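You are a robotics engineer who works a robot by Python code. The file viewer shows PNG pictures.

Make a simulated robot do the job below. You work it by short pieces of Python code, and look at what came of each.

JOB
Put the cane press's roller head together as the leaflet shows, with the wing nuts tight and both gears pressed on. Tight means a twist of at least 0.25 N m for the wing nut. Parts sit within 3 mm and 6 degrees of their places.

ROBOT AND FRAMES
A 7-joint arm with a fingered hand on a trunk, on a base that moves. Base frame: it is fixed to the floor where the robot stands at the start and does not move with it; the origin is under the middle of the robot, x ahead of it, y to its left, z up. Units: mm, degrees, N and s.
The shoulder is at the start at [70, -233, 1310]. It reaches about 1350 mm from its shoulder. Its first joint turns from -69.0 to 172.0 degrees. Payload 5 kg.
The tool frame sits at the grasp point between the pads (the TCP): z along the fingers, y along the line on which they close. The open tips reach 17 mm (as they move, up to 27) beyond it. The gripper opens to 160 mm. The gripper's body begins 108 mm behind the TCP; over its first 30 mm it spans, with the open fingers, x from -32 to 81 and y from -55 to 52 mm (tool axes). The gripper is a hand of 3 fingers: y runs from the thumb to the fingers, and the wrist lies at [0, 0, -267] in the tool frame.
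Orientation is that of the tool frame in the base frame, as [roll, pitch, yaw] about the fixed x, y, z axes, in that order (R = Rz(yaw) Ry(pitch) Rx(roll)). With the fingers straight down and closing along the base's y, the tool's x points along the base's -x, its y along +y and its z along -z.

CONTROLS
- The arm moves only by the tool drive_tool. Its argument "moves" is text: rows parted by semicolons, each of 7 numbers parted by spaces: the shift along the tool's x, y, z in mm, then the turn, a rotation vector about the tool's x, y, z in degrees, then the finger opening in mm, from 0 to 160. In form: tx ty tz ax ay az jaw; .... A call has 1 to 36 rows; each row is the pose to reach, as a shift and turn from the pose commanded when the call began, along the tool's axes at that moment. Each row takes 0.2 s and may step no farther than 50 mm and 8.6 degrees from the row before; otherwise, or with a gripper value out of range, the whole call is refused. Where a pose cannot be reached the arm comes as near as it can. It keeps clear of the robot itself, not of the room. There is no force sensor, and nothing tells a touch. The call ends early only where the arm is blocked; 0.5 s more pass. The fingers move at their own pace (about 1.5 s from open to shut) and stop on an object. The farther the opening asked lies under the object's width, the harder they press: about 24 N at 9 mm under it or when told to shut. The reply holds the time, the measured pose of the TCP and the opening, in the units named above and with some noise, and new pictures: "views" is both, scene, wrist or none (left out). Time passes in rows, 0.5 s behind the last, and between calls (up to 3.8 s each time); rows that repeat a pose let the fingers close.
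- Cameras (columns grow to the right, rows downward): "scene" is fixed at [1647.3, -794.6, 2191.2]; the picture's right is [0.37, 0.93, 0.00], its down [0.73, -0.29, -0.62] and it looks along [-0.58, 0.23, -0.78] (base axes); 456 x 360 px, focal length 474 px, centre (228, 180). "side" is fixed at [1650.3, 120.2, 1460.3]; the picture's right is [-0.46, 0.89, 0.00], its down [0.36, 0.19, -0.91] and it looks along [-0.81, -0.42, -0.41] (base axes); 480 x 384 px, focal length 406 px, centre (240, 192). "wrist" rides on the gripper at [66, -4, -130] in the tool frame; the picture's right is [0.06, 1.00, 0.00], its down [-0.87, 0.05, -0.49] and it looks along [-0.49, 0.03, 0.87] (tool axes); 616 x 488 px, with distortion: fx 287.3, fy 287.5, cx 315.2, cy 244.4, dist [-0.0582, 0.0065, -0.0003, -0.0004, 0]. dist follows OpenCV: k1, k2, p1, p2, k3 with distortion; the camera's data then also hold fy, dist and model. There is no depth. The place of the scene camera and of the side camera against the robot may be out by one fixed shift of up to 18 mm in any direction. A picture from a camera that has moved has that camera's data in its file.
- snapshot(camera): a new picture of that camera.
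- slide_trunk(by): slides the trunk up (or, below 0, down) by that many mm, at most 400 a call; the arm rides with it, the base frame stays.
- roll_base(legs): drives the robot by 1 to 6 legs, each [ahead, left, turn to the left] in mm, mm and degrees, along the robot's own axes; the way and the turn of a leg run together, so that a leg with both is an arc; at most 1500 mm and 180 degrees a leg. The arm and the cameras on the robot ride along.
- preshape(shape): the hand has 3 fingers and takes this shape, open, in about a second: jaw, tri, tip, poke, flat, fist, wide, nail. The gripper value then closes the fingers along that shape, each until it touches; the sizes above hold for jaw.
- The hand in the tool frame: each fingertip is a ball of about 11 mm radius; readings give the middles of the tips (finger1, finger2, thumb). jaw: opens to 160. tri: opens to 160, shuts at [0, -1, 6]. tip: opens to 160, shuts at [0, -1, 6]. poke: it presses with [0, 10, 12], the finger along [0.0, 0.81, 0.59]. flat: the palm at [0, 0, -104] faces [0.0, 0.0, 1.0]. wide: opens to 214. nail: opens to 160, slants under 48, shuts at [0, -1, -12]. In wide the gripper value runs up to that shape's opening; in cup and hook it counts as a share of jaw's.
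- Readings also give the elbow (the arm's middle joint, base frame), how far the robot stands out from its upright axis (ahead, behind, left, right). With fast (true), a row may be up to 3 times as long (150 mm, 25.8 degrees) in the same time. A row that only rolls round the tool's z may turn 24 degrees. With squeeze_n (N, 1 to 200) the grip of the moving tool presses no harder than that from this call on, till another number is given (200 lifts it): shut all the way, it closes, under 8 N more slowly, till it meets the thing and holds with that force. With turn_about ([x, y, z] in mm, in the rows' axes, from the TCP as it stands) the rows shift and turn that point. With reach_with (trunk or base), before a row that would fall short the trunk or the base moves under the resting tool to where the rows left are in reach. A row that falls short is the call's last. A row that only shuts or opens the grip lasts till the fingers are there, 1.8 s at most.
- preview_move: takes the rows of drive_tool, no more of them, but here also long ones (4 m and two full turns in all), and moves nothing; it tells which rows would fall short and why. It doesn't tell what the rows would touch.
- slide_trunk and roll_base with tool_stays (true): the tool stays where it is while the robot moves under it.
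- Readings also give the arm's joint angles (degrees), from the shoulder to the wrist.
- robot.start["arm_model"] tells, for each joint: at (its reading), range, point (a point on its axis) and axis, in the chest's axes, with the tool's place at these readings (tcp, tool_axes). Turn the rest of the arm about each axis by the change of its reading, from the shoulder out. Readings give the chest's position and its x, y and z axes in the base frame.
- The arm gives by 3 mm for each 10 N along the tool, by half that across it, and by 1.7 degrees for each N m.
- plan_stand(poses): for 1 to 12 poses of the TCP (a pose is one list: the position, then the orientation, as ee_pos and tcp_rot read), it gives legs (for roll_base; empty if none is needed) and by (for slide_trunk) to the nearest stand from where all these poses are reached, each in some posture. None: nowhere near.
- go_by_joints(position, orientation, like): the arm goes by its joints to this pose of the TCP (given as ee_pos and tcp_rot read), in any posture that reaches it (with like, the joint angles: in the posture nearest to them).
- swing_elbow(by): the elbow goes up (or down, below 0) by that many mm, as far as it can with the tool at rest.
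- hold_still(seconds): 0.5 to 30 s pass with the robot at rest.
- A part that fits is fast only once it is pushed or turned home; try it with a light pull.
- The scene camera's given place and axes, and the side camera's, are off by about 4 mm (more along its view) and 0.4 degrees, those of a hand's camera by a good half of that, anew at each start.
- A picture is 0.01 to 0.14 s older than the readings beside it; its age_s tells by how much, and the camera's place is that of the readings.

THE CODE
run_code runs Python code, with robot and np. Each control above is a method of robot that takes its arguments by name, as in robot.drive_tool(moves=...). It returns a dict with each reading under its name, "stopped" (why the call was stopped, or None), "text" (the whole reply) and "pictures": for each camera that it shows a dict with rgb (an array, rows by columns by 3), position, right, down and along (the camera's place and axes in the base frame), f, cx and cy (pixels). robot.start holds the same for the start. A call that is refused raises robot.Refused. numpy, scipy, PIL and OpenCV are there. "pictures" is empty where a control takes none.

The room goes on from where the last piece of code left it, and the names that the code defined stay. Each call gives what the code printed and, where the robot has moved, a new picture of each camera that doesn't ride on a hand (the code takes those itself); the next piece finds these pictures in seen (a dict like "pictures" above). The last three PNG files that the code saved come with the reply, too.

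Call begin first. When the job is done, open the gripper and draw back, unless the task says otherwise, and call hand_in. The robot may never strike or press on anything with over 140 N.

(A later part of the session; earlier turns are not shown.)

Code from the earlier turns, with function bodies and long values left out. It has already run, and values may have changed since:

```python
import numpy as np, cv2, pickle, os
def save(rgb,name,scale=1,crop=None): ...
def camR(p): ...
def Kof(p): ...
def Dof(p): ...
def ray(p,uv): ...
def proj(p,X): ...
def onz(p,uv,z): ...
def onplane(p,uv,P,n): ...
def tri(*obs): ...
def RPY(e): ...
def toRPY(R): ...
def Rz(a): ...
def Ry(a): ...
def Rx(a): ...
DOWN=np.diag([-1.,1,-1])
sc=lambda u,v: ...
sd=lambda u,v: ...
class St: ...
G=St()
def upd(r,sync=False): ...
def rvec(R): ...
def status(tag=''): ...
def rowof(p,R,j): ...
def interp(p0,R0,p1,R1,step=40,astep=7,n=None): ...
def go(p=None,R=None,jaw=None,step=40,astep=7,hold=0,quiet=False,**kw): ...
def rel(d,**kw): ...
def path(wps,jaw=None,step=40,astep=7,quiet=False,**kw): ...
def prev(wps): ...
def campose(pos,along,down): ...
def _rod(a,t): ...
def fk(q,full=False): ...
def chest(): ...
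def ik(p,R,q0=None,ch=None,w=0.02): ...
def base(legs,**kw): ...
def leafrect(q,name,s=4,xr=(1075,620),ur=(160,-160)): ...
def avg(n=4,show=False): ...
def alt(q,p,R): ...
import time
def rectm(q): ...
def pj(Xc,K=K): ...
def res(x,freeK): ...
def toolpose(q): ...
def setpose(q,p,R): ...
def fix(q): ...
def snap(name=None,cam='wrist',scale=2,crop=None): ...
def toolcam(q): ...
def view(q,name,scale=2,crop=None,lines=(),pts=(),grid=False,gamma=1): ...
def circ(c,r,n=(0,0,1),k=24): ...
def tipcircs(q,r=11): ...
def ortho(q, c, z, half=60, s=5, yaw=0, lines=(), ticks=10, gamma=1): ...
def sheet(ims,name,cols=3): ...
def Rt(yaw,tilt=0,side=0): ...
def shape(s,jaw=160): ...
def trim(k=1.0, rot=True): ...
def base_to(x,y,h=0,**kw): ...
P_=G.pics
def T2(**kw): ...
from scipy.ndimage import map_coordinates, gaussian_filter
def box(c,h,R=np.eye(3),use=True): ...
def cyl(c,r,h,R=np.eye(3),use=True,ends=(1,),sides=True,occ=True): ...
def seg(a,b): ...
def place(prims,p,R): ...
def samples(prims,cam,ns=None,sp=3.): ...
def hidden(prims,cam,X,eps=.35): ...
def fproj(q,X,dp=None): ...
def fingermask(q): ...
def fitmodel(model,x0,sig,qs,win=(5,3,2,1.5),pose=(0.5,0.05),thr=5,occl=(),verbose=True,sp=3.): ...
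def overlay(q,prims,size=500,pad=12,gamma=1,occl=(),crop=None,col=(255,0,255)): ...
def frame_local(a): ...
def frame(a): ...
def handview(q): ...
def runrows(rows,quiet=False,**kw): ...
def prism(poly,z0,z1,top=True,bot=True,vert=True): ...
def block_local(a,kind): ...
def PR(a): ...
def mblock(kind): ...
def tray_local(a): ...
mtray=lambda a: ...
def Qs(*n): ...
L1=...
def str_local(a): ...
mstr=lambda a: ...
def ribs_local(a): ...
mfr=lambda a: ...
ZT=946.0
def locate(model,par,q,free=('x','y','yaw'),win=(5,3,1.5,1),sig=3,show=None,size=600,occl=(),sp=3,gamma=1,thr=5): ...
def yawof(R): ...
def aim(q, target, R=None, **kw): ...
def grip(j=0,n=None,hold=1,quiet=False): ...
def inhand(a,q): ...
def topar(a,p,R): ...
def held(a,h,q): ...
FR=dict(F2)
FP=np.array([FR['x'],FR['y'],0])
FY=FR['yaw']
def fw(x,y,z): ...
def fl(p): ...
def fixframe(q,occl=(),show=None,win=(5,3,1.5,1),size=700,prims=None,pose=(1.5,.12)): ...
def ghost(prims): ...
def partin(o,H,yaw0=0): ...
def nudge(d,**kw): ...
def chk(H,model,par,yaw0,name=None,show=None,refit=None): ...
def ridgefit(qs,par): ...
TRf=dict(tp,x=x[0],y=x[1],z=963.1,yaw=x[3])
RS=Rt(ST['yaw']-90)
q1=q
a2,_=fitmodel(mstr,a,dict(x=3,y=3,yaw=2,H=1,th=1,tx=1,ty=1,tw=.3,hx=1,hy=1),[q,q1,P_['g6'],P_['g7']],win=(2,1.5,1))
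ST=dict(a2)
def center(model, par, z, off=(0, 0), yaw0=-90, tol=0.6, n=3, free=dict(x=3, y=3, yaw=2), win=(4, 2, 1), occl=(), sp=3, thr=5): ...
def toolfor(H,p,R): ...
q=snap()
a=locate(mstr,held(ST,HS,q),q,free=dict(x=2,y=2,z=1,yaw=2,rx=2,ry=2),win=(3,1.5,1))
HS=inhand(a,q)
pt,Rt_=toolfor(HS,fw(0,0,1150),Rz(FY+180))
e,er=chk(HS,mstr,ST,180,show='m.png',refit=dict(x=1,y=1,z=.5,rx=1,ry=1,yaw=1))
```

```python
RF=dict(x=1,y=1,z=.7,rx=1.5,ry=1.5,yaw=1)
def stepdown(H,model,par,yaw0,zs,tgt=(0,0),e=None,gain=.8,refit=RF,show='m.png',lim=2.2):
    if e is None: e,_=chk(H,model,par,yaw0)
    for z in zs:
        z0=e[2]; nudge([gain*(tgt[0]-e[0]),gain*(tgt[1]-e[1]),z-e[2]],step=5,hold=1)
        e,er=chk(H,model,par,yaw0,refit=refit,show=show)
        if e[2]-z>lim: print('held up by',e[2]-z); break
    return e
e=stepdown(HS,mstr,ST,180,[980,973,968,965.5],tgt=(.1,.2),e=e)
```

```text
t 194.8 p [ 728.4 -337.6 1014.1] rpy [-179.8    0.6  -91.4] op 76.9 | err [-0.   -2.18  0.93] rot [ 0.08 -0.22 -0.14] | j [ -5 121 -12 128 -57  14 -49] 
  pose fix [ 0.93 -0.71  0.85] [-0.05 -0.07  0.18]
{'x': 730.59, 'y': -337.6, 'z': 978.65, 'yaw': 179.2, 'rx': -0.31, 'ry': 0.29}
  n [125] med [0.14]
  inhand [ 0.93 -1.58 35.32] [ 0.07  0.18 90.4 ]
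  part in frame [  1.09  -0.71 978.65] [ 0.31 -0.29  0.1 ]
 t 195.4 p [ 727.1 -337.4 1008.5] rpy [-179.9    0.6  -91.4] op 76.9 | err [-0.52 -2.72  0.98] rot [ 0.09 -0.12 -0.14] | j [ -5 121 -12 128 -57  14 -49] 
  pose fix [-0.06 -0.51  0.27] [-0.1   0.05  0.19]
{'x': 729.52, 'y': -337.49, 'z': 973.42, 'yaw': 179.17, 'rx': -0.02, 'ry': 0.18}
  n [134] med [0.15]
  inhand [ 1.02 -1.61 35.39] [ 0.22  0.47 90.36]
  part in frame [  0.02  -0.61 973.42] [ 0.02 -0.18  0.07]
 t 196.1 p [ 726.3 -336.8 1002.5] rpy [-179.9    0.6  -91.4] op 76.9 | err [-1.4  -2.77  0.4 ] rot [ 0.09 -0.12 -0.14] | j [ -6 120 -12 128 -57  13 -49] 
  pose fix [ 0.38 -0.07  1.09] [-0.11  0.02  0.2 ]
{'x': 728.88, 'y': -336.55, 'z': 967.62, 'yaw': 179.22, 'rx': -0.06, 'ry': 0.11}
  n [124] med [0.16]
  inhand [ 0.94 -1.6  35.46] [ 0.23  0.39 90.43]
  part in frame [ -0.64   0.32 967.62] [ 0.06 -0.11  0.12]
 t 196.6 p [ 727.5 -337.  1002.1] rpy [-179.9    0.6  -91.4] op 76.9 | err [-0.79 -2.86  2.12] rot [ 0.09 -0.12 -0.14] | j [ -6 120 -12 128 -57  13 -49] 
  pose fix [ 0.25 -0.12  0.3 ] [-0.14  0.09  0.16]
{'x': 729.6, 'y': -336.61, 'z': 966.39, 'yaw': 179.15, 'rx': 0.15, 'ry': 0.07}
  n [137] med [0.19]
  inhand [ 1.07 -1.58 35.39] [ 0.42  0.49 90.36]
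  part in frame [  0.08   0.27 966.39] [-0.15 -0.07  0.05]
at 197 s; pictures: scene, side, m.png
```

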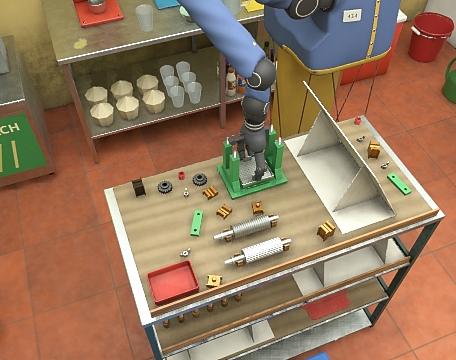

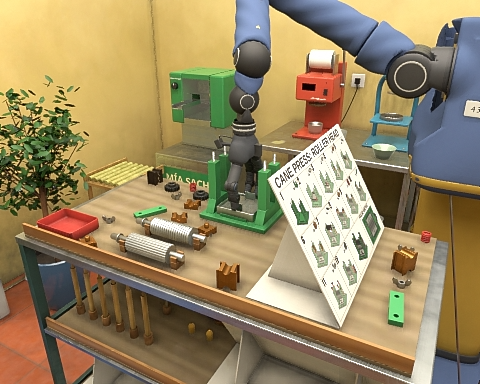

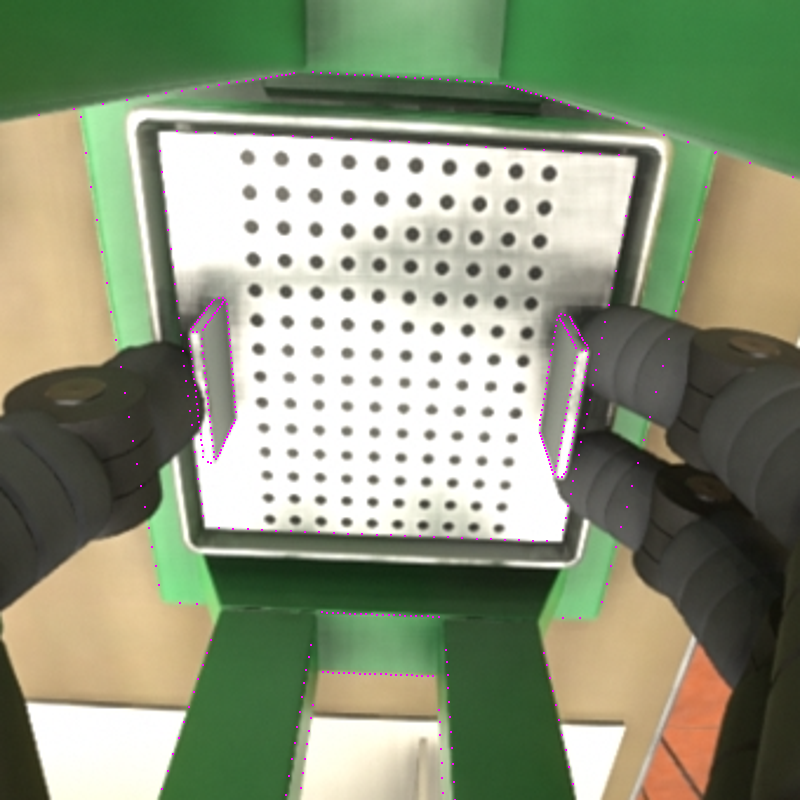

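```python
nudge([0,0,.8],quiet=True); grip(94,10,quiet=True)
nudge([0,0,50],step=12,quiet=True,hold=1)
q=snap(); STf=dict(ST,x=FP[0],y=FP[1],z=966,yaw=FY+180,rx=0,ry=0); o=fixframe(q,ghost(mstr(STf)))
STf=locate(mstr,STf,o,free=dict(x=2,y=2,z=2,yaw=2,rx=2,ry=2),occl=ghost(frame(FR)),win=(3,1.5,1)); print(fl(PR(STf)[0]))
G.extra=ghost(mtray(TRf))+ghost(mstr(STf))
go(fw(0,0,1165),quiet=True)
BD=dict(cx=15.9,fx=20.75,ty=15.65,ft=2.85,gr=8.3)
L1=dict(L1,**BD); L1.update(z=ZT,H=16.8)
mlow=mblock('low')
L2,_=fitmodel(mlow,dict(L1,x=837.5,y=-477.5,yaw=122),dict(x=3,y=3,yaw=3),Qs('g0','f2','f4','b0','g7'),win=(4,2,1.2,1),pose=(.8,.1),sp=2)
go([L1['x'],L1['y']-10,1165],Rt(L1['yaw']),jaw=52,quiet=True); trim(.8)
go([L1['x'],L1['y'],1060],quiet=True); q1=trim(.8)
go([L1['x'],L1['y'],1000],step=15,hold=1); q=snap('p0')
a=locate(mlow,L1,q,sp=2)
```

```text
pose fix [ 0.04 -0.17  0.51] [-0.03 -0.05  0.2 ]
{'x': 729.44, 'y': -336.57, 'z': 966.75, 'yaw': 179.09, 'rx': 0.07, 'ry': 0.21}
  n [184] med [0.18]
[ -0.07   0.31 966.75]
{'x': 837.36, 'y': -478.71, 'yaw': 120.46}
  n [180, 165, 171, 145, 168] med [0.11, 0.18, 0.16, 0.13, 0.17]
 t 205.2 p [ 752.8 -494.3  999.2] rpy [-179.9   -0.1  -76. ] op 52.8 | err [ 1.27 -1.39 -0.8 ] rot [-0.01 -0.08  0.03] | j [ -5 120 -22 110 -55  19 -82] 
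{'x': 750.51, 'y': -493.06, 'yaw': 103.8}
  n [156] med [0.19]
at 205 s; pictures: scene, side, p0.png
```

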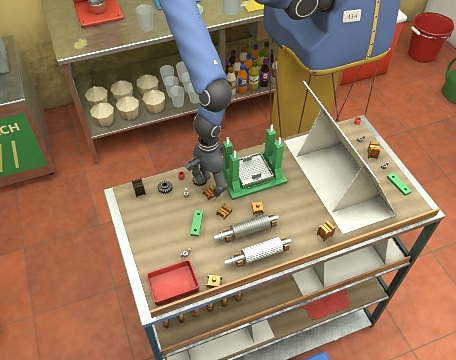

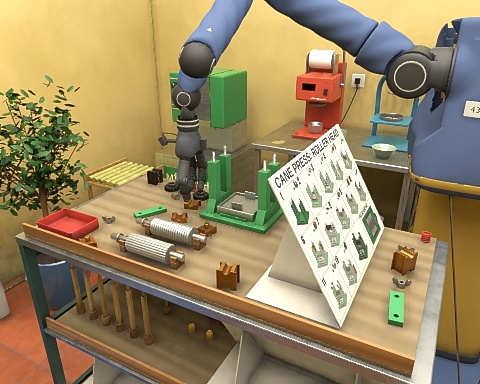

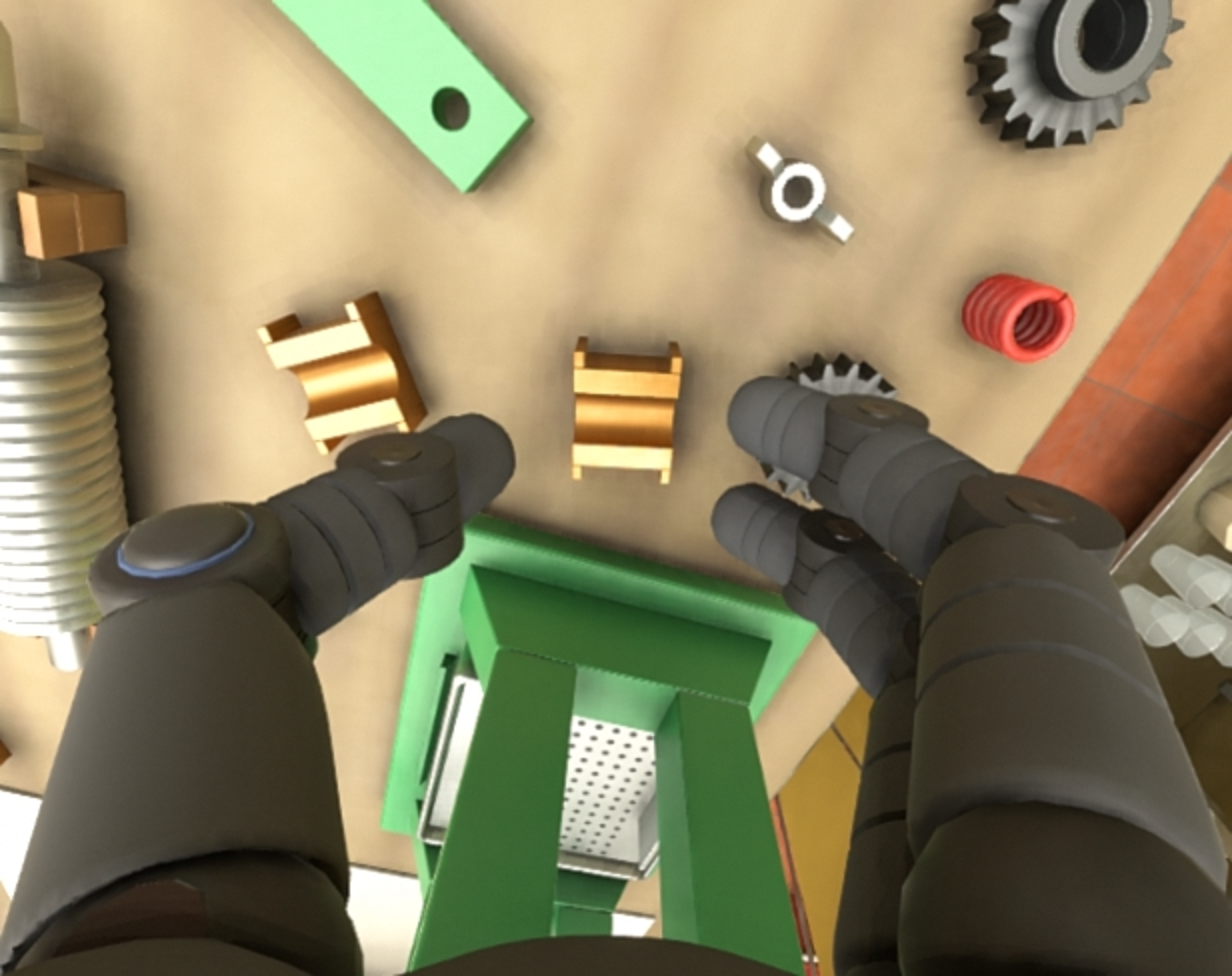

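```python
aim(q,[a['x'],a['y'],985],Rt(a['yaw']),jaw=41,step=10,hold=1,quiet=True)
a,q=center(mlow,a,985,off=(0,.5),yaw0=0,n=2,sp=2)
rel([0,0,-18],step=6,hold=1)
for i in range(4):
    rel([0,0,-1.5],quiet=True,hold=1); q=snap(); print(G.cp[2],q['P'][2],q['P'][2]-G.cp[2],G.L['fingertips'])
view(q,'m.png',3,(160,100,470,380))
```

```text
{'x': 750.67, 'y': -492.49, 'yaw': 103.91}
  n [155] med [0.19]
  centre off [ 0.45  1.08 -0.16] -0.04
{'x': 750.5, 'y': -492.21, 'yaw': 103.67}
  n [158] med [0.29]
  centre off [-0.08  0.02 -0.73] -0.28
 t 207.6 p [ 751.3 -492.7  968.8] rpy [-179.9    0.   -76.1] op 40.3 | err [ 0.34 -0.72  1.93] rot [ 0.02 -0.1   0.14] | j [ -7 118 -21 110 -54  17 -82] 
965.3726009788174 966.5818639429767 1.2092629641592794 [[14.9, 30.8, 6.5], [-15.1, 31.2, 7.4], [0.2, -33.1, 5.0]]
963.8726009788174 963.4039521003174 -0.468648878500062 [[14.9, 30.8, 6.5], [-15.1, 31.2, 7.4], [0.2, -33.1, 5.0]]
962.3726009788174 963.2046700542577 0.8320690754402449 [[14.9, 30.8, 6.5], [-15.1, 31.2, 7.4], [0.2, -33.1, 5.0]]
960.8726009788174 962.064813742065 1.1922127632475394 [[14.9, 30.8, 6.5], [-15.1, 31.2, 7.4], [0.2, -33.1, 5.0]]
at 210 s; pictures: scene, side, m.png
```

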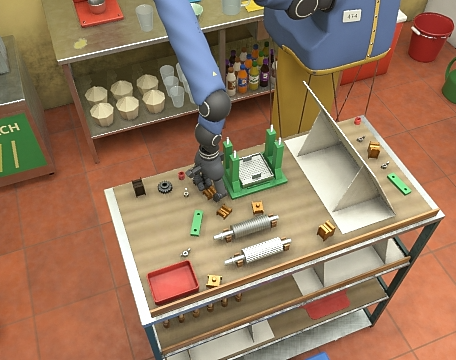

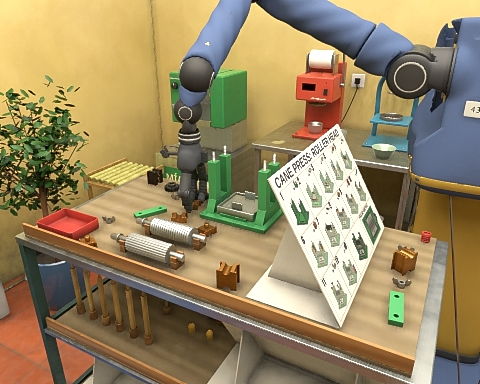

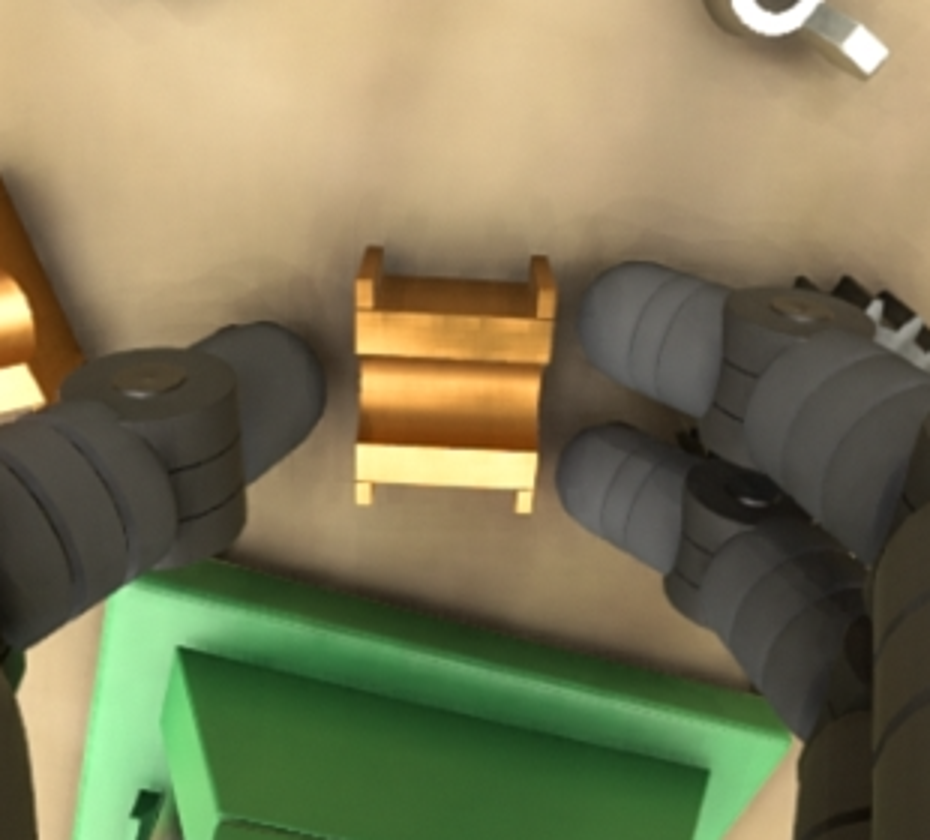

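```python
for i in range(3):
    rel([0,0,-1.3],quiet=True,hold=1); q=snap(); print(G.cp[2],q['P'][2],q['P'][2]-G.cp[2],G.L['fingertips'],G.L['tcp_rot'])
    a_=locate(mlow,a,q,free=dict(x=2,y=2,z=2,yaw=2),sp=2,win=(3,1.5,1)); print(inhand(a_,q)[0])
```

```text
959.5726009788175 962.2147628111248 2.6421618323073517 [[15.7, 31.2, 5.8], [-14.5, 30.3, 6.6], [0.5, -32.0, 4.9]] [179.8, -0.1, -76.1]
{'z': 945.79, 'x': 750.34, 'y': -492.68, 'yaw': 103.91}
  n [149] med [0.22]
[ 0.89  0.27 16.42]
958.2726009788175 961.8144212933798 3.541820314562301 [[15.7, 31.2, 5.8], [-15.6, 30.8, 5.6], [0.5, -32.0, 4.9]] [179.9, -0.2, -76.1]
{'z': 945.6, 'x': 750.72, 'y': -492.97, 'yaw': 103.91}
  n [147] med [0.21]
[ 0.92  0.72 16.22]
956.9726009788176 962.3024922199324 5.329891241114865 [[15.7, 31.2, 5.8], [-15.6, 30.8, 5.6], [0.5, -32.0, 4.9]] [-179.9, -0.2, -76.2]
{'z': 946.17, 'x': 750.19, 'y': -492.81, 'yaw': 104.02}
  n [145] med [0.24]
[ 0.9   1.   16.13]
at 211 s; pictures: scene, side
```

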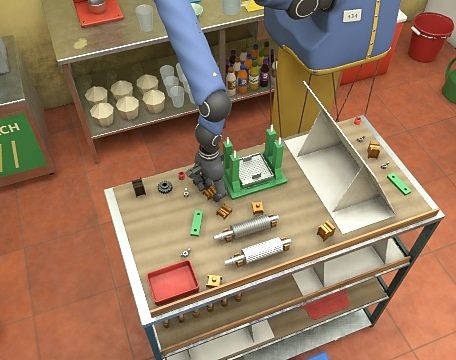

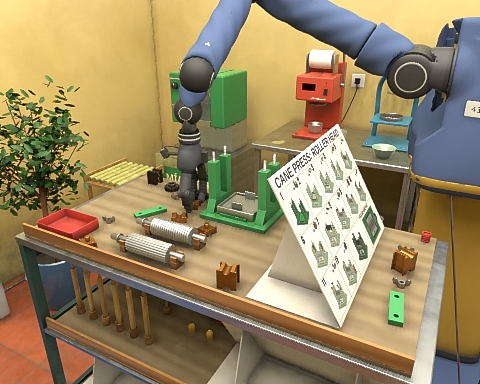

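```python
rel([0,0,6.3],hold=1,quiet=True)
a,q=center(mlow,a,963.8,off=(0,-.8),yaw0=0,n=2,sp=2)
grip(0,12)
q=snap(); a=locate(mlow,a,q,free=dict(x=2,y=2,z=.5,yaw=2,rx=3,ry=3),sp=2,win=(4,2,1)); HB=inhand(a,q); print(HB[0],rvec(DOWN@HB[1]))
ims=[overlay(q,mlow(a),600,pad=40)]
rel([0,0,25],step=8,hold=1,quiet=True)
q=snap(); a=locate(mlow,held(a,HB,q),q,free=dict(x=2,y=2,z=.5,yaw=2,rx=3,ry=3),sp=2,win=(4,2,1)); HB=inhand(a,q); print(HB[0],rvec(DOWN@HB[1]))
sheet(ims+[overlay(q,mlow(a),600,pad=40)],'m.png')
```

```text
{'x': 750.82, 'y': -493.3, 'yaw': 103.67}
  n [153] med [0.2]
  centre off [-0.58 -0.66 -0.18] -0.22
{'x': 750.56, 'y': -492.93, 'yaw': 103.61}
  n [149] med [0.24]
  centre off [ 0.54 -0.88  0.32] -0.21
grip t 214.6 p [ 749.6 -494.4  965.8] rpy [-179.7   -0.2  -76.1] op 25.4 | err [-0.78 -1.76  2.67] rot [-0.12 -0.34  0.36] | j [ -6 118 -22 110 -53  16 -82] 
   tips [[14.6, 21.7, 5.9], [-14.8, 22.0, 5.8], [0.2, -23.0, 4.1]]
{'z': 946.98, 'x': 750.97, 'y': -493.21, 'yaw': 104.08, 'rx': 4.14, 'ry': 0.28}
  n [128] med [0.25]
[ 0.06 -1.17 18.99] [4.42 0.13 0.19]
{'z': 969.9, 'x': 750.35, 'y': -495.78, 'yaw': 104.62, 'rx': 3.42, 'ry': 1.94}
  n [33] med [0.28]
[ 2.23 -0.25 19.  ] [3.51 1.92 0.66]
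at 216 s; pictures: scene, side, m.png
```

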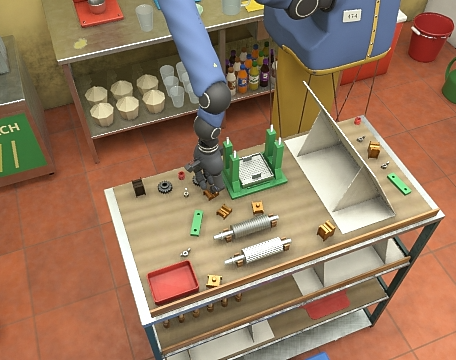

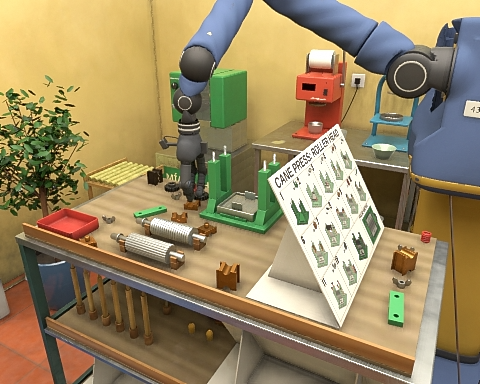

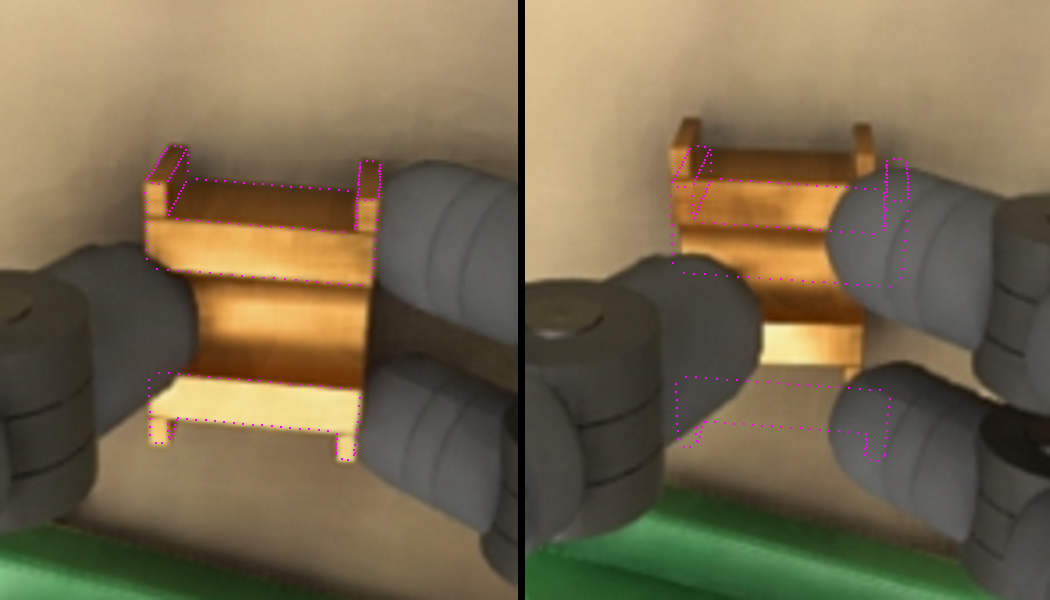

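```python
grip(41,10,quiet=True)
a,q=center(mlow,dict(L1,x=750.9,y=-493.2,yaw=104),985,off=(3.7,0),yaw0=0,n=2,sp=2,win=(6,3,1.5,1))
rel([0,0,-20],step=6,hold=1,quiet=True)
a,q=center(mlow,a,964,off=(3.7,-.8),yaw0=0,n=3,sp=2)
rel([0,0,960.7-q['P'][2]],step=2,hold=1)
grip(0,10)
q=snap(); a=locate(mlow,a,q,free=dict(x=2,y=2,z=.5,yaw=2,rx=3,ry=3),sp=2,win=(4,2,1)); HB=inhand(a,q); print(HB[0],rvec(DOWN@HB[1]))
ims=[overlay(q,mlow(a),600,pad=40)]
rel([0,0,8],step=2,hold=1,quiet=True)
q=snap(); a=locate(mlow,held(a,HB,q),q,free=dict(x=2,y=2,z=.5,yaw=2,rx=3,ry=3),sp=2,win=(4,2,1)); HB=inhand(a,q); print(HB[0],rvec(DOWN@HB[1]),q['op'],q['tips'].tolist())
sheet(ims+[overlay(q,mlow(a),600,pad=40)],'m.png')
```

```text
{'x': 750.69, 'y': -493.14, 'yaw': 105.11}
  n [115] med [0.25]
  centre off [ 0.37  3.94 -3.99] 1.2
{'x': 750.83, 'y': -491.65, 'yaw': 105.13}
  n [104] med [0.22]
  centre off [-0.17 -0.13  0.08] 0.17
{'x': 751.26, 'y': -493.42, 'yaw': 105.16}
  n [96] med [0.22]
  centre off [-0.23 -0.92 -1.15] 0.25
{'x': 750.61, 'y': -493.38, 'yaw': 105.27}
  n [97] med [0.23]
  centre off [-0.92 -0.46  0.22] 0.37
{'x': 750.09, 'y': -492.22, 'yaw': 105.14}
  n [103] med [0.27]
  centre off [ 0.04  0.84 -1.29] -0.35
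 t 221.1 p [ 749.4 -491.2  962.7] rpy [179.9   0.  -74.6] op 40.1 | err [-0.2  -1.12  3.1 ] rot [-0.03  0.1   0.05] | j [ -8 118 -21 110 -53  16 -83] 
grip t 222.0 p [ 749.8 -491.4  963.1] rpy [-179.6    0.   -74.6] op 26.3 | err [ 0.2  -1.32  3.5 ] rot [ 0.11 -0.39  0.05] | j [ -7 118 -22 110 -53  16 -83] 
   tips [[15.0, 22.9, 8.2], [-15.1, 22.5, 6.3], [-0.2, -29.5, 6.4]]
{'z': 946.09, 'x': 749.62, 'y': -492.82, 'yaw': 105.01, 'rx': -0.44, 'ry': 0.09}
  n [89] med [0.21]
[ 2.8   1.5  16.87] [ 0.02  0.13 -0.43]
{'z': 951.0, 'x': 748.1, 'y': -492.31, 'yaw': 104.58, 'rx': 0.73, 'ry': 0.67}
  n [69] med [0.24]
[ 2.35  1.47 17.12] [ 0.8   0.78 -0.86] 24.9 [[14.9, 21.1, 5.3], [-14.8, 22.1, 5.9], [-0.1, -24.0, 4.8]]
at 223 s; pictures: scene, side, m.png
```

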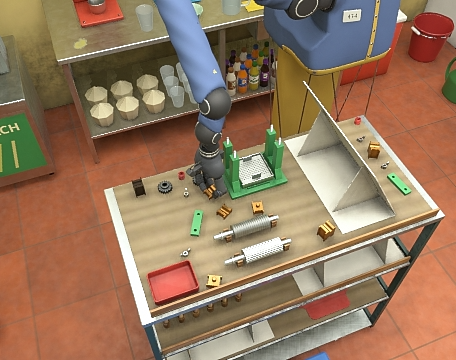

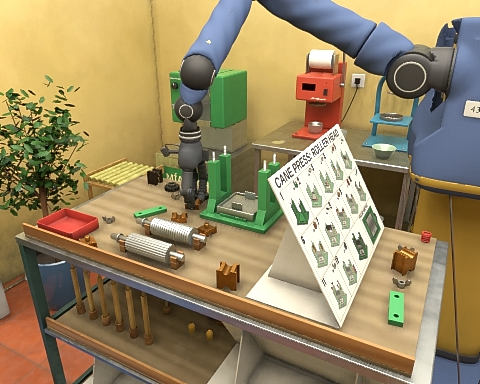

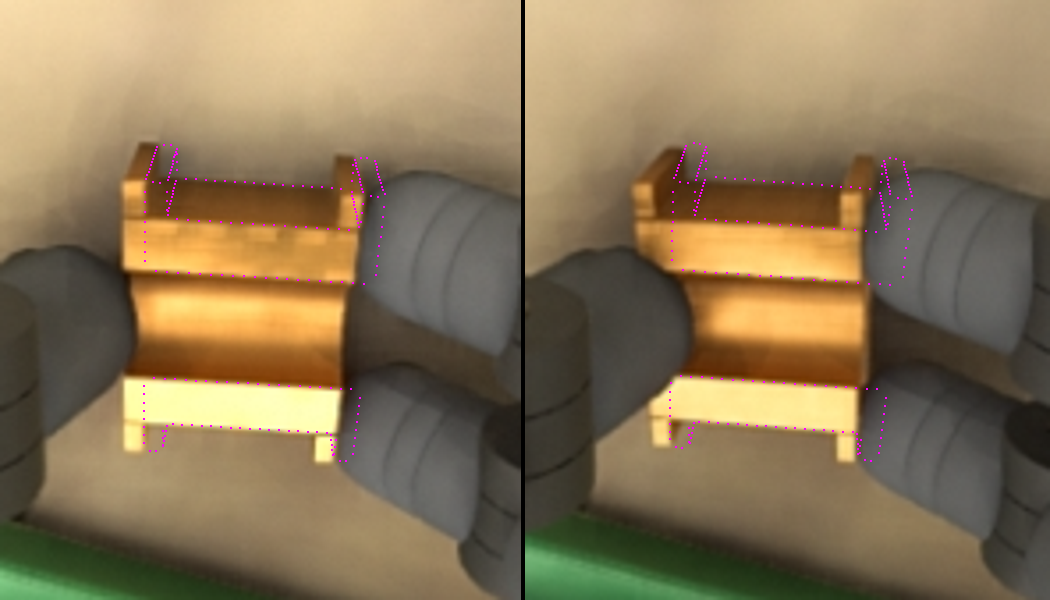

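```python
rel([0,0,-5],step=2,hold=1,quiet=True); grip(41,10,quiet=True); rel([0,0,6],hold=1,quiet=True)
def gradimg(q):
    if 'gx' not in q:
        im=gaussian_filter(q['rgb'].astype(np.float32),(.8,.8,0)); q['gx']=np.gradient(im,axis=1); q['gy']=np.gradient(im,axis=0)
    return q['gx'],q['gy']
def score_setup(prims,q,occl=(),sp=2):
    X,T,_=samples(prims,q['position'],sp=sp); v=~hidden(list(prims)+list(occl),q['position'],X); return X[v],T[v]
def score(q,X,T,cap=20):
    gx,gy=gradimg(q); uv=fproj(q,X); t=fproj(q,X+.3*T)-uv; t/=np.linalg.norm(t,axis=1)[:,None]+1e-9
    H,W=gx.shape[:2]; u=np.clip(np.round(uv[:,0]).astype(int),0,W-1); v=np.clip(np.round(uv[:,1]).astype(int),0,H-1)
    gn=np.linalg.norm(-gx[v,u]*t[:,1:2]+gy[v,u]*t[:,0:1],axis=1); gt=np.linalg.norm(gx[v,u]*t[:,0:1]+gy[v,u]*t[:,1:2],axis=1)
    return np.mean(np.sqrt(np.clip(gn-gt,0,60))*(~fingermask(q)[v,u]))
def search(model,par,q,rng=5,st=.7,extra={'yaw':(0,)},occl=()):
    import itertools
    best=(-1,None); ks=list(extra)
    for vals in itertools.product(*[extra[k] for k in ks]):
        a=dict(par)
        for k,v in zip(ks,vals): a[k]=a.get(k,0)+v
        X,T=score_setup(model(a),q,occl)
        if len(X)>260: i=np.linspace(0,len(X)-1,260).astype(int); X,T=X[i],T[i]
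        q2=dict(q,Rc=camR(q)); gradimg(q); fingermask(q); q2.update(gx=q['gx'],gy=q['gy'],fm=q['fm'])
        for dx in np.arange(-rng,rng+.01,st):
            for dy in np.arange(-rng,rng+.01,st):
                s=score(q2,X+[dx,dy,0],T)
                if s>best[0]: best=(s,dict(a,x=a['x']+dx,y=a['y']+dy))
    return best[1]
def find(model,par,q,free=dict(x=2,y=2,yaw=2),rng=5,extra={'yaw':(-2,0,2)},occl=(),sp=2,win=(2,1.5,1),**kw):
    return locate(model,search(model,par,q,rng,extra=extra,occl=occl),q,free=free,win=win,occl=occl,sp=sp,**kw)
def center(model,par,z,off=(0,0),yaw0=0,tol=.6,n=3,rng=5,occl=(),free=dict(x=2,y=2,yaw=2),extra={'yaw':(-2,0,2)},useyaw=True):
    for i in range(n):
        q=snap(); a=find(model,par,q,free=free,rng=rng if i==0 else 2.8,occl=occl,extra=extra if i==0 else {'yaw':(0,)}); par=a
        d=np.array([a['x'],a['y'],z])-q['R']@np.array([off[0],off[1],0])-q['P']; dy=(a['yaw']+yaw0-yawof(q['R'])+180)%360-180 if useyaw else 0
        print('  centre off',d,round(dy,2))
        if np.abs(d[:2]).max()<tol and abs(d[2])<1 and abs(dy)<.9 or i==n-1: break
        go(G.cp+d*.85,Rz(dy)@G.cR,step=10,hold=1,quiet=True)
    return a,q
t=time.time(); q=snap(); a=find(mlow,dict(L1,x=750.9,y=-493.2,yaw=104),q,rng=7,show='m.png'); print(time.time()-t, inhand(a,q)[0])
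```

```text
{'x': 751.4, 'y': -490.94, 'yaw': 108.68}
  n [156] med [0.17]
2.024613857269287 [ 1.52 -1.05 23.51]
at 226 s; pictures: scene, side, m.png
```

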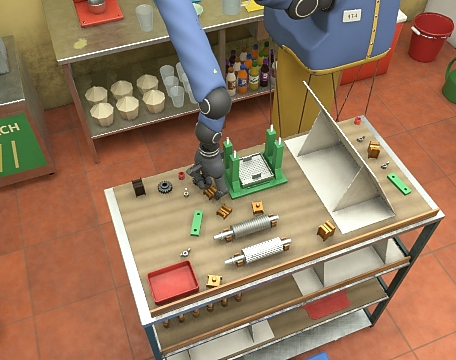

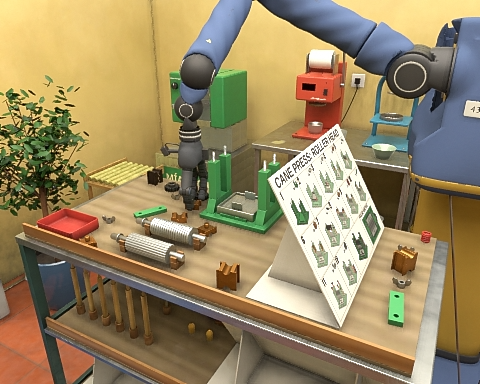

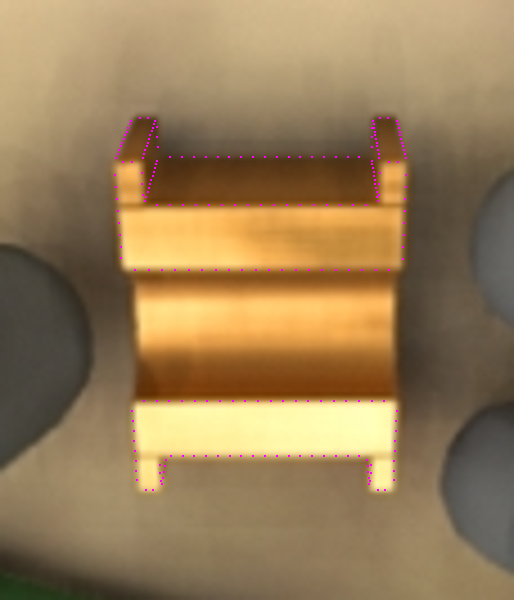

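```python
a,q=center(mlow,a,965,off=(5,-.8),n=4,rng=2.8)
rel([0,0,962.3-q['P'][2]],step=2,hold=1)
grip(0,15,hold=4)
FH=dict(x=2,y=2,z=.5,yaw=2,rx=4,ry=3)
def refit(model,a,H,q,rng=3.5,extra={'rx':(-8,-4,0,4,8)},free=FH,occl=()):
    a=find(model,held(a,H,q),q,free=free,rng=rng,extra=extra,occl=occl); H=inhand(a,q); print('  inhand',H[0],rvec(DOWN@H[1]),q['op'],q['tips'].tolist()); return a,H
q=snap(); a,HB=refit(mlow,a,inhand(a,q),q)
ims=[overlay(q,mlow(a),600,pad=40)]
rel([0,0,10],step=2,hold=3,quiet=True)
q=snap(); a,HB=refit(mlow,a,HB,q)
sheet(ims+[overlay(q,mlow(a),600,pad=40)],'m.png')
```

```text
{'x': 751.38, 'y': -490.95, 'yaw': 108.75}
  n [155] med [0.16]
  centre off [-0.7   3.41 -4.51] 3.31
{'x': 751.35, 'y': -491.46, 'yaw': 108.89}
  n [152] med [0.25]
  centre off [ 0.01  0.23 -0.18] -0.08
 t 227.6 p [ 748.4 -489.6  962.8] rpy [179.9   0.2 -71.1] op 41.5 | err [-0.6  -2.42  0.94] rot [0.16 0.16 0.24] | j [ -8 119 -22 111 -52  17 -86] 
grip t 229.6 p [ 748.4 -489.6  963. ] rpy [-180.     0.2  -71.1] op 27.7 | err [-0.6  -2.42  1.14] rot [0.19 0.06 0.24] | j [ -8 119 -22 111 -52  17 -86] 
   tips [[14.9, 22.6, 6.4], [-15.0, 23.7, 5.9], [0.4, -24.6, 4.1]]
{'z': 946.07, 'x': 750.09, 'y': -491.67, 'yaw': 111.17, 'rx': 1.04, 'ry': 0.45}
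  n [134] med [0.23]
  inhand [ 4.17  0.33 16.71] [1.07 0.69 2.24] 27.7 [[14.9, 22.6, 6.4], [-15.0, 23.7, 5.9], [0.4, -24.6, 4.1]]
{'z': 956.94, 'x': 753.59, 'y': -491.99, 'yaw': 111.36, 'rx': 4.68, 'ry': 2.64}
  n [15] med [0.29]
  inhand [ 7.13 -2.97 16.75] [4.64 2.9  2.34] 3.7 [[14.5, 12.8, 5.6], [-15.1, 14.0, 6.9], [0.0, -13.0, 5.1]]
at 232 s; pictures: scene, side, m.png
```

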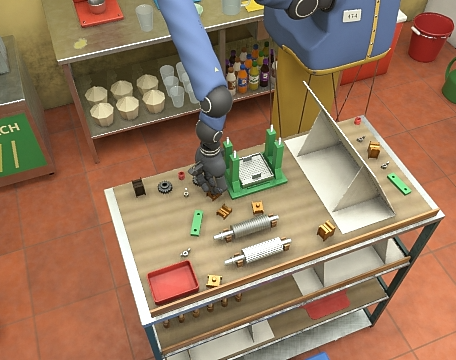

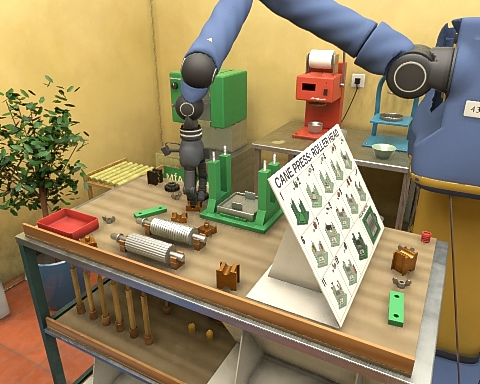

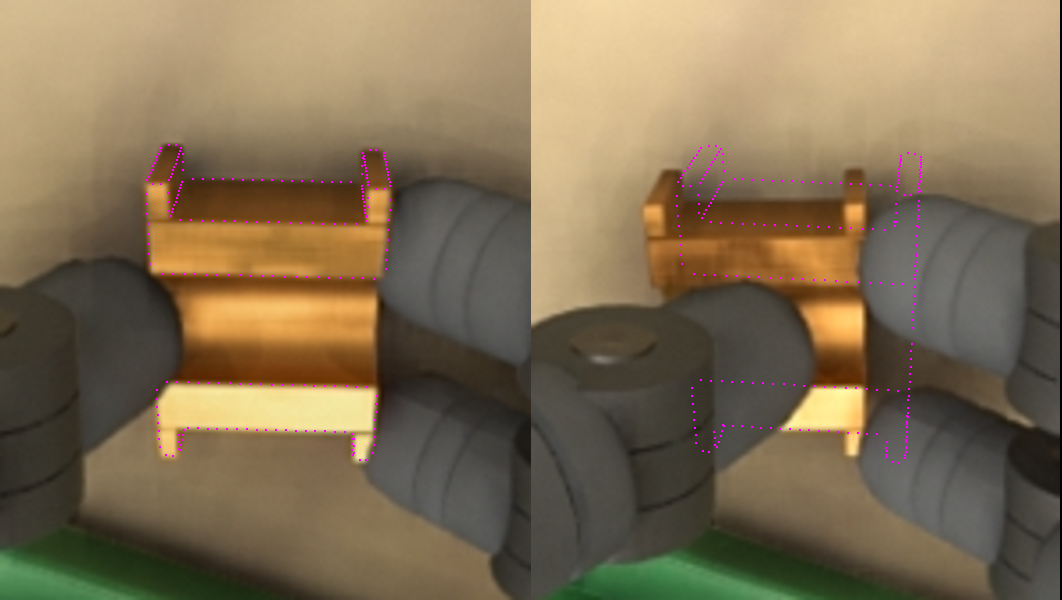

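```python
grip(41,10,quiet=True); rel([0,0,15],hold=1,quiet=True)
q=snap(); L1=find(mlow,dict(L1,x=751,y=-491,yaw=110),q,rng=7,extra={'yaw':(-6,-3,0,3,6)})
go([L1['x']+10,L1['y']-30,1080],jaw=120,quiet=True,hold=1); qm=snap('m1',scale=0)
def bar_local(a):
    pr=[box([0,0,a['H']/2],[a['hl'],a['hw'],a['H']/2])]
    for s in(-1,1): pr.append(cyl([s*a['hx'],0,a['H']/2],a['hr'],a['H']/2,sides=False,occ=False))
    return pr
mbar=lambda a: place(bar_local(a),*PR(a))
BA1,oq=fitmodel(mbar,dict(x=843.8,y=-574,z=ZT,yaw=-29.2,H=9,hl=43,hw=12,hx=30,hr=4.5),dict(x=2,y=2,yaw=2,H=2,hl=2,hw=2,hx=1,hr=1),[qm]+Qs('g0','g1','g3','g4','p0','f4'),win=(4,2,1.2,1),pose=(.8,.1),sp=2)
sheet([ortho(qm,(790,-540),ZT+8,(130,130),3.5,ticks=20),overlay(oq[0],mbar(BA1),600)],'m.png')
```

```text
{'x': 757.82, 'y': -485.68, 'yaw': 114.1}
  n [112] med [0.24]
{'x': 843.66, 'y': -573.87, 'yaw': -29.27, 'H': 11.41, 'hl': 44.72, 'hw': 12.85, 'hx': 29.84, 'hr': 4.69}
  n [143, 163, 133, 163, 76, 78, 165] med [0.09, 0.08, 0.08, 0.09, 0.12, 0.22, 0.14]
at 235 s; pictures: scene, side, m.png
```

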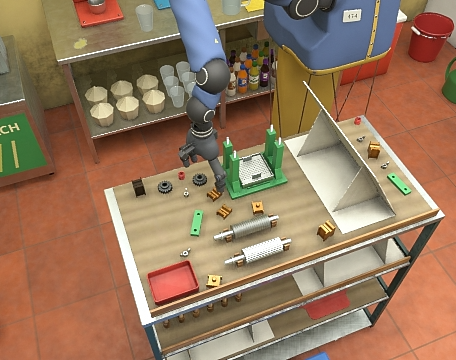

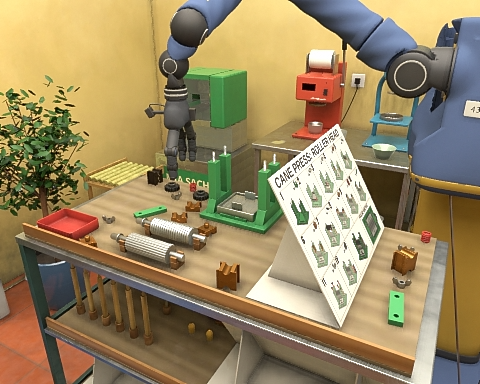

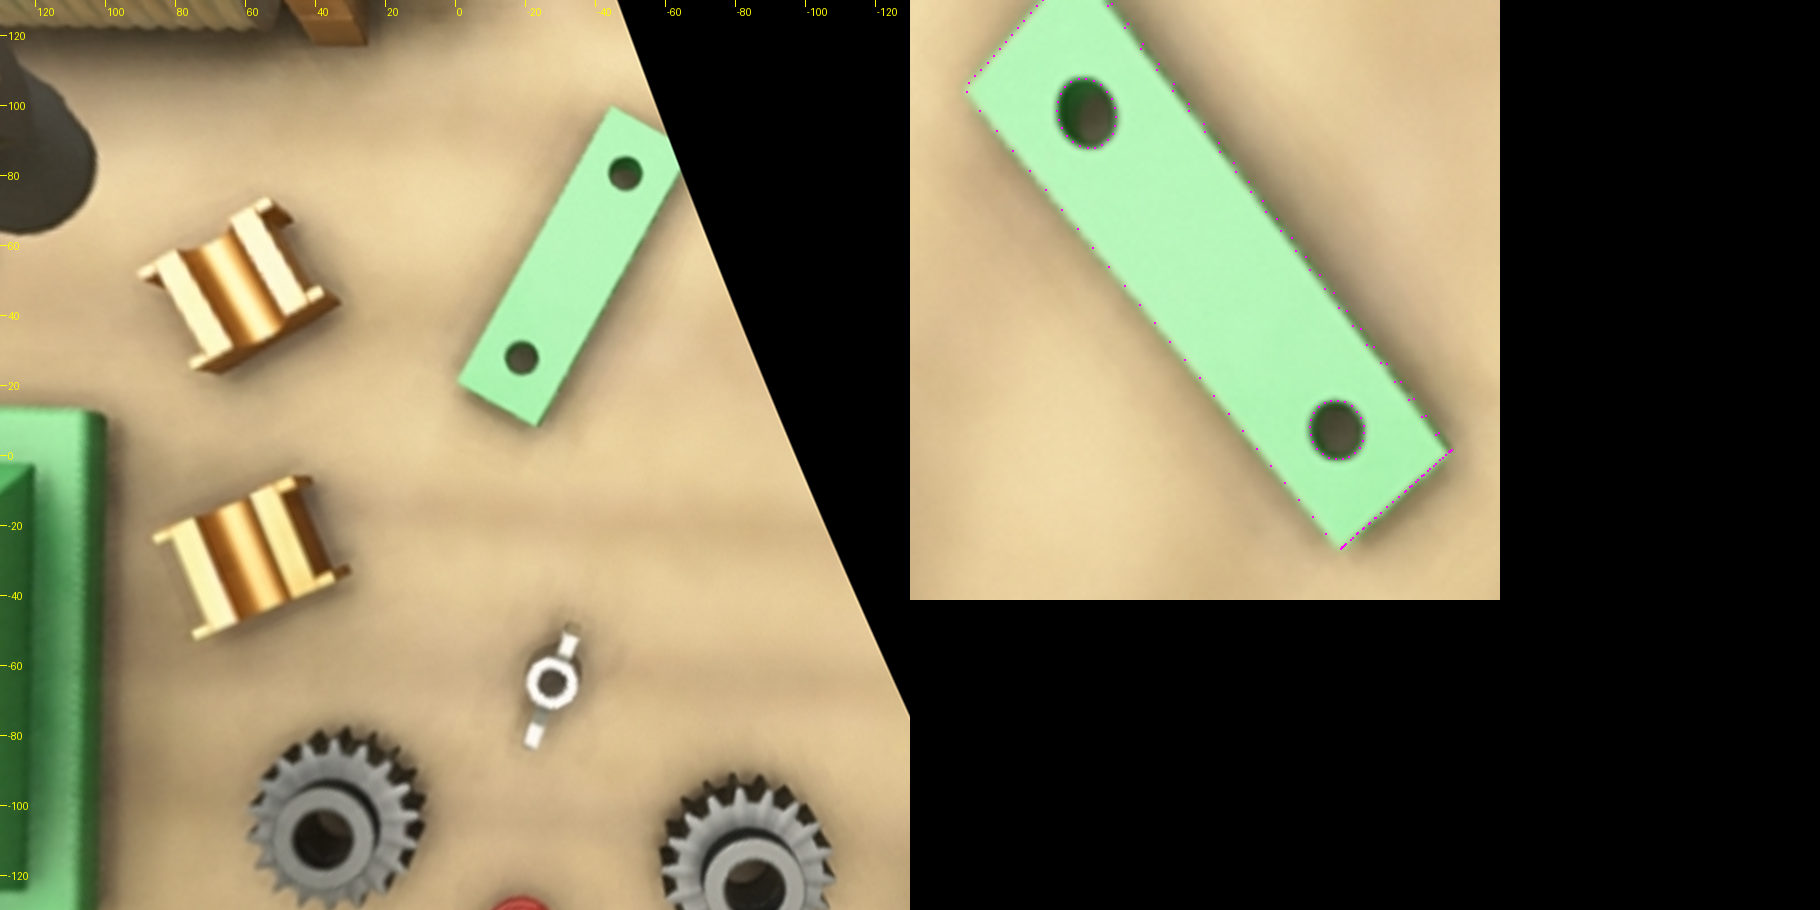

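```python
L1=find(mlow,dict(L1,x=760.5,y=-482,yaw=113),qm,rng=6,extra={'yaw':(-4,-2,0,2,4)})
go([L1['x'],L1['y']-5,1040],Rt(L1['yaw']),jaw=44,quiet=True)
go([L1['x'],L1['y'],992],step=15,quiet=True,hold=1)
a,q=center(mlow,L1,985,off=(0,0),n=2)
view(q,'m.png',2,lines=tipcircs(q))
```

```text
{'x': 761.5, 'y': -482.98, 'yaw': 112.99}
  n [171] med [0.21]
{'x': 761.12, 'y': -482.44, 'yaw': 112.84}
  n [160] med [0.22]
  centre off [ 0.21 -1.2  -7.63] -0.26
{'x': 760.88, 'y': -482.36, 'yaw': 112.78}
  n [156] med [0.2]
  centre off [-0.13  0.33 -0.13] -0.3
at 238 s; pictures: scene, side, m.png
```

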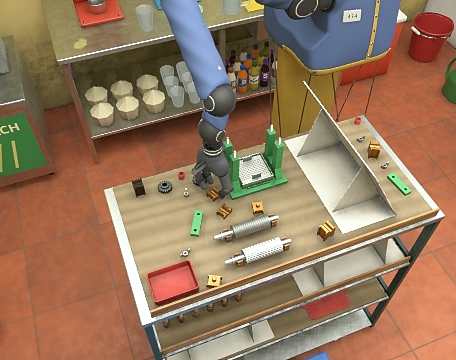

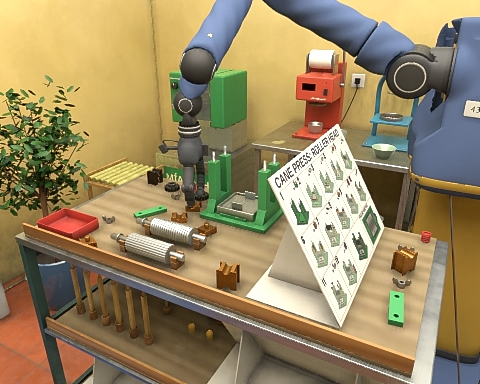

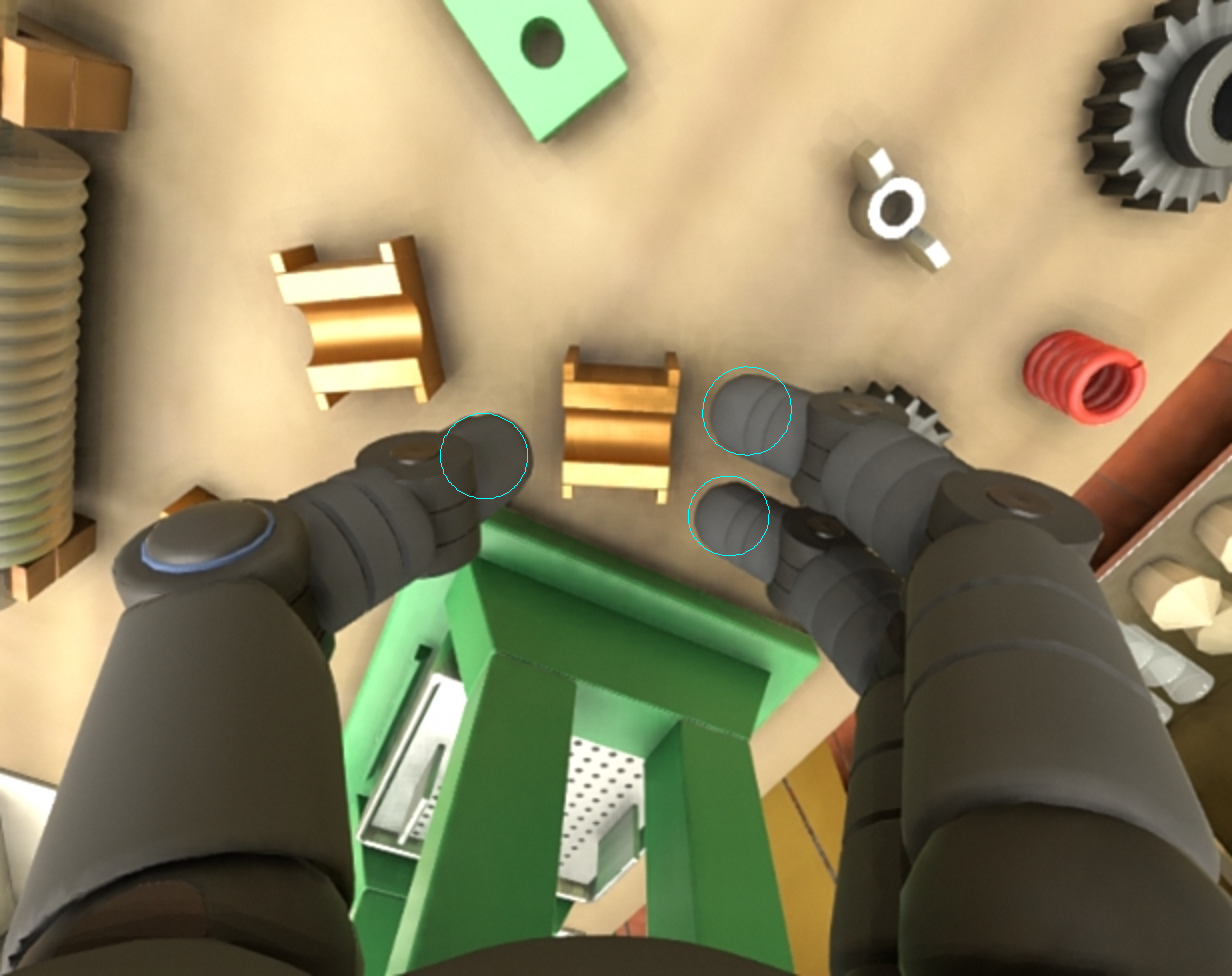

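```python
rel([0,0,964-q['P'][2]],step=8,hold=1,quiet=True)
grip(27,8)
go(G.cp+[4,-40,0],Rz(-18)@G.cR,step=6,astep=4,hold=1)
grip(40,8,quiet=True); rel([0,0,25],step=8,hold=1,quiet=True)
q=snap(); L1=find(mlow,dict(L1,x=q['P'][0],y=q['P'][1],yaw=yawof(q['R'])),q,rng=7,extra={'yaw':(-6,-3,0,3,6)},show='m.png')
```

```text
grip t 240.8 p [ 759.8 -486.   965.4] rpy [-179.8    0.1  -66.9] op 28.8 | err [-1.88 -2.    1.01] rot [ 0.17 -0.15  0.38] | j [-10 119 -20 110 -52  17 -90] 
   tips [[15.7, 24.8, 5.7], [-14.9, 23.9, 6.6], [0.4, -24.3, 4.1]]
 t 242.9 p [ 765.7 -524.3  965.2] rpy [179.9   0.2 -85.3] op 27.1 | err [ 0.02 -0.3   0.81] rot [ 0.19  0.12 -0.02] | j [-10 118 -20 105 -54  19 -76] 
{'x': 766.64, 'y': -522.08, 'yaw': 93.75}
  n [159] med [0.23]
at 245 s; pictures: scene, side, m.png
```

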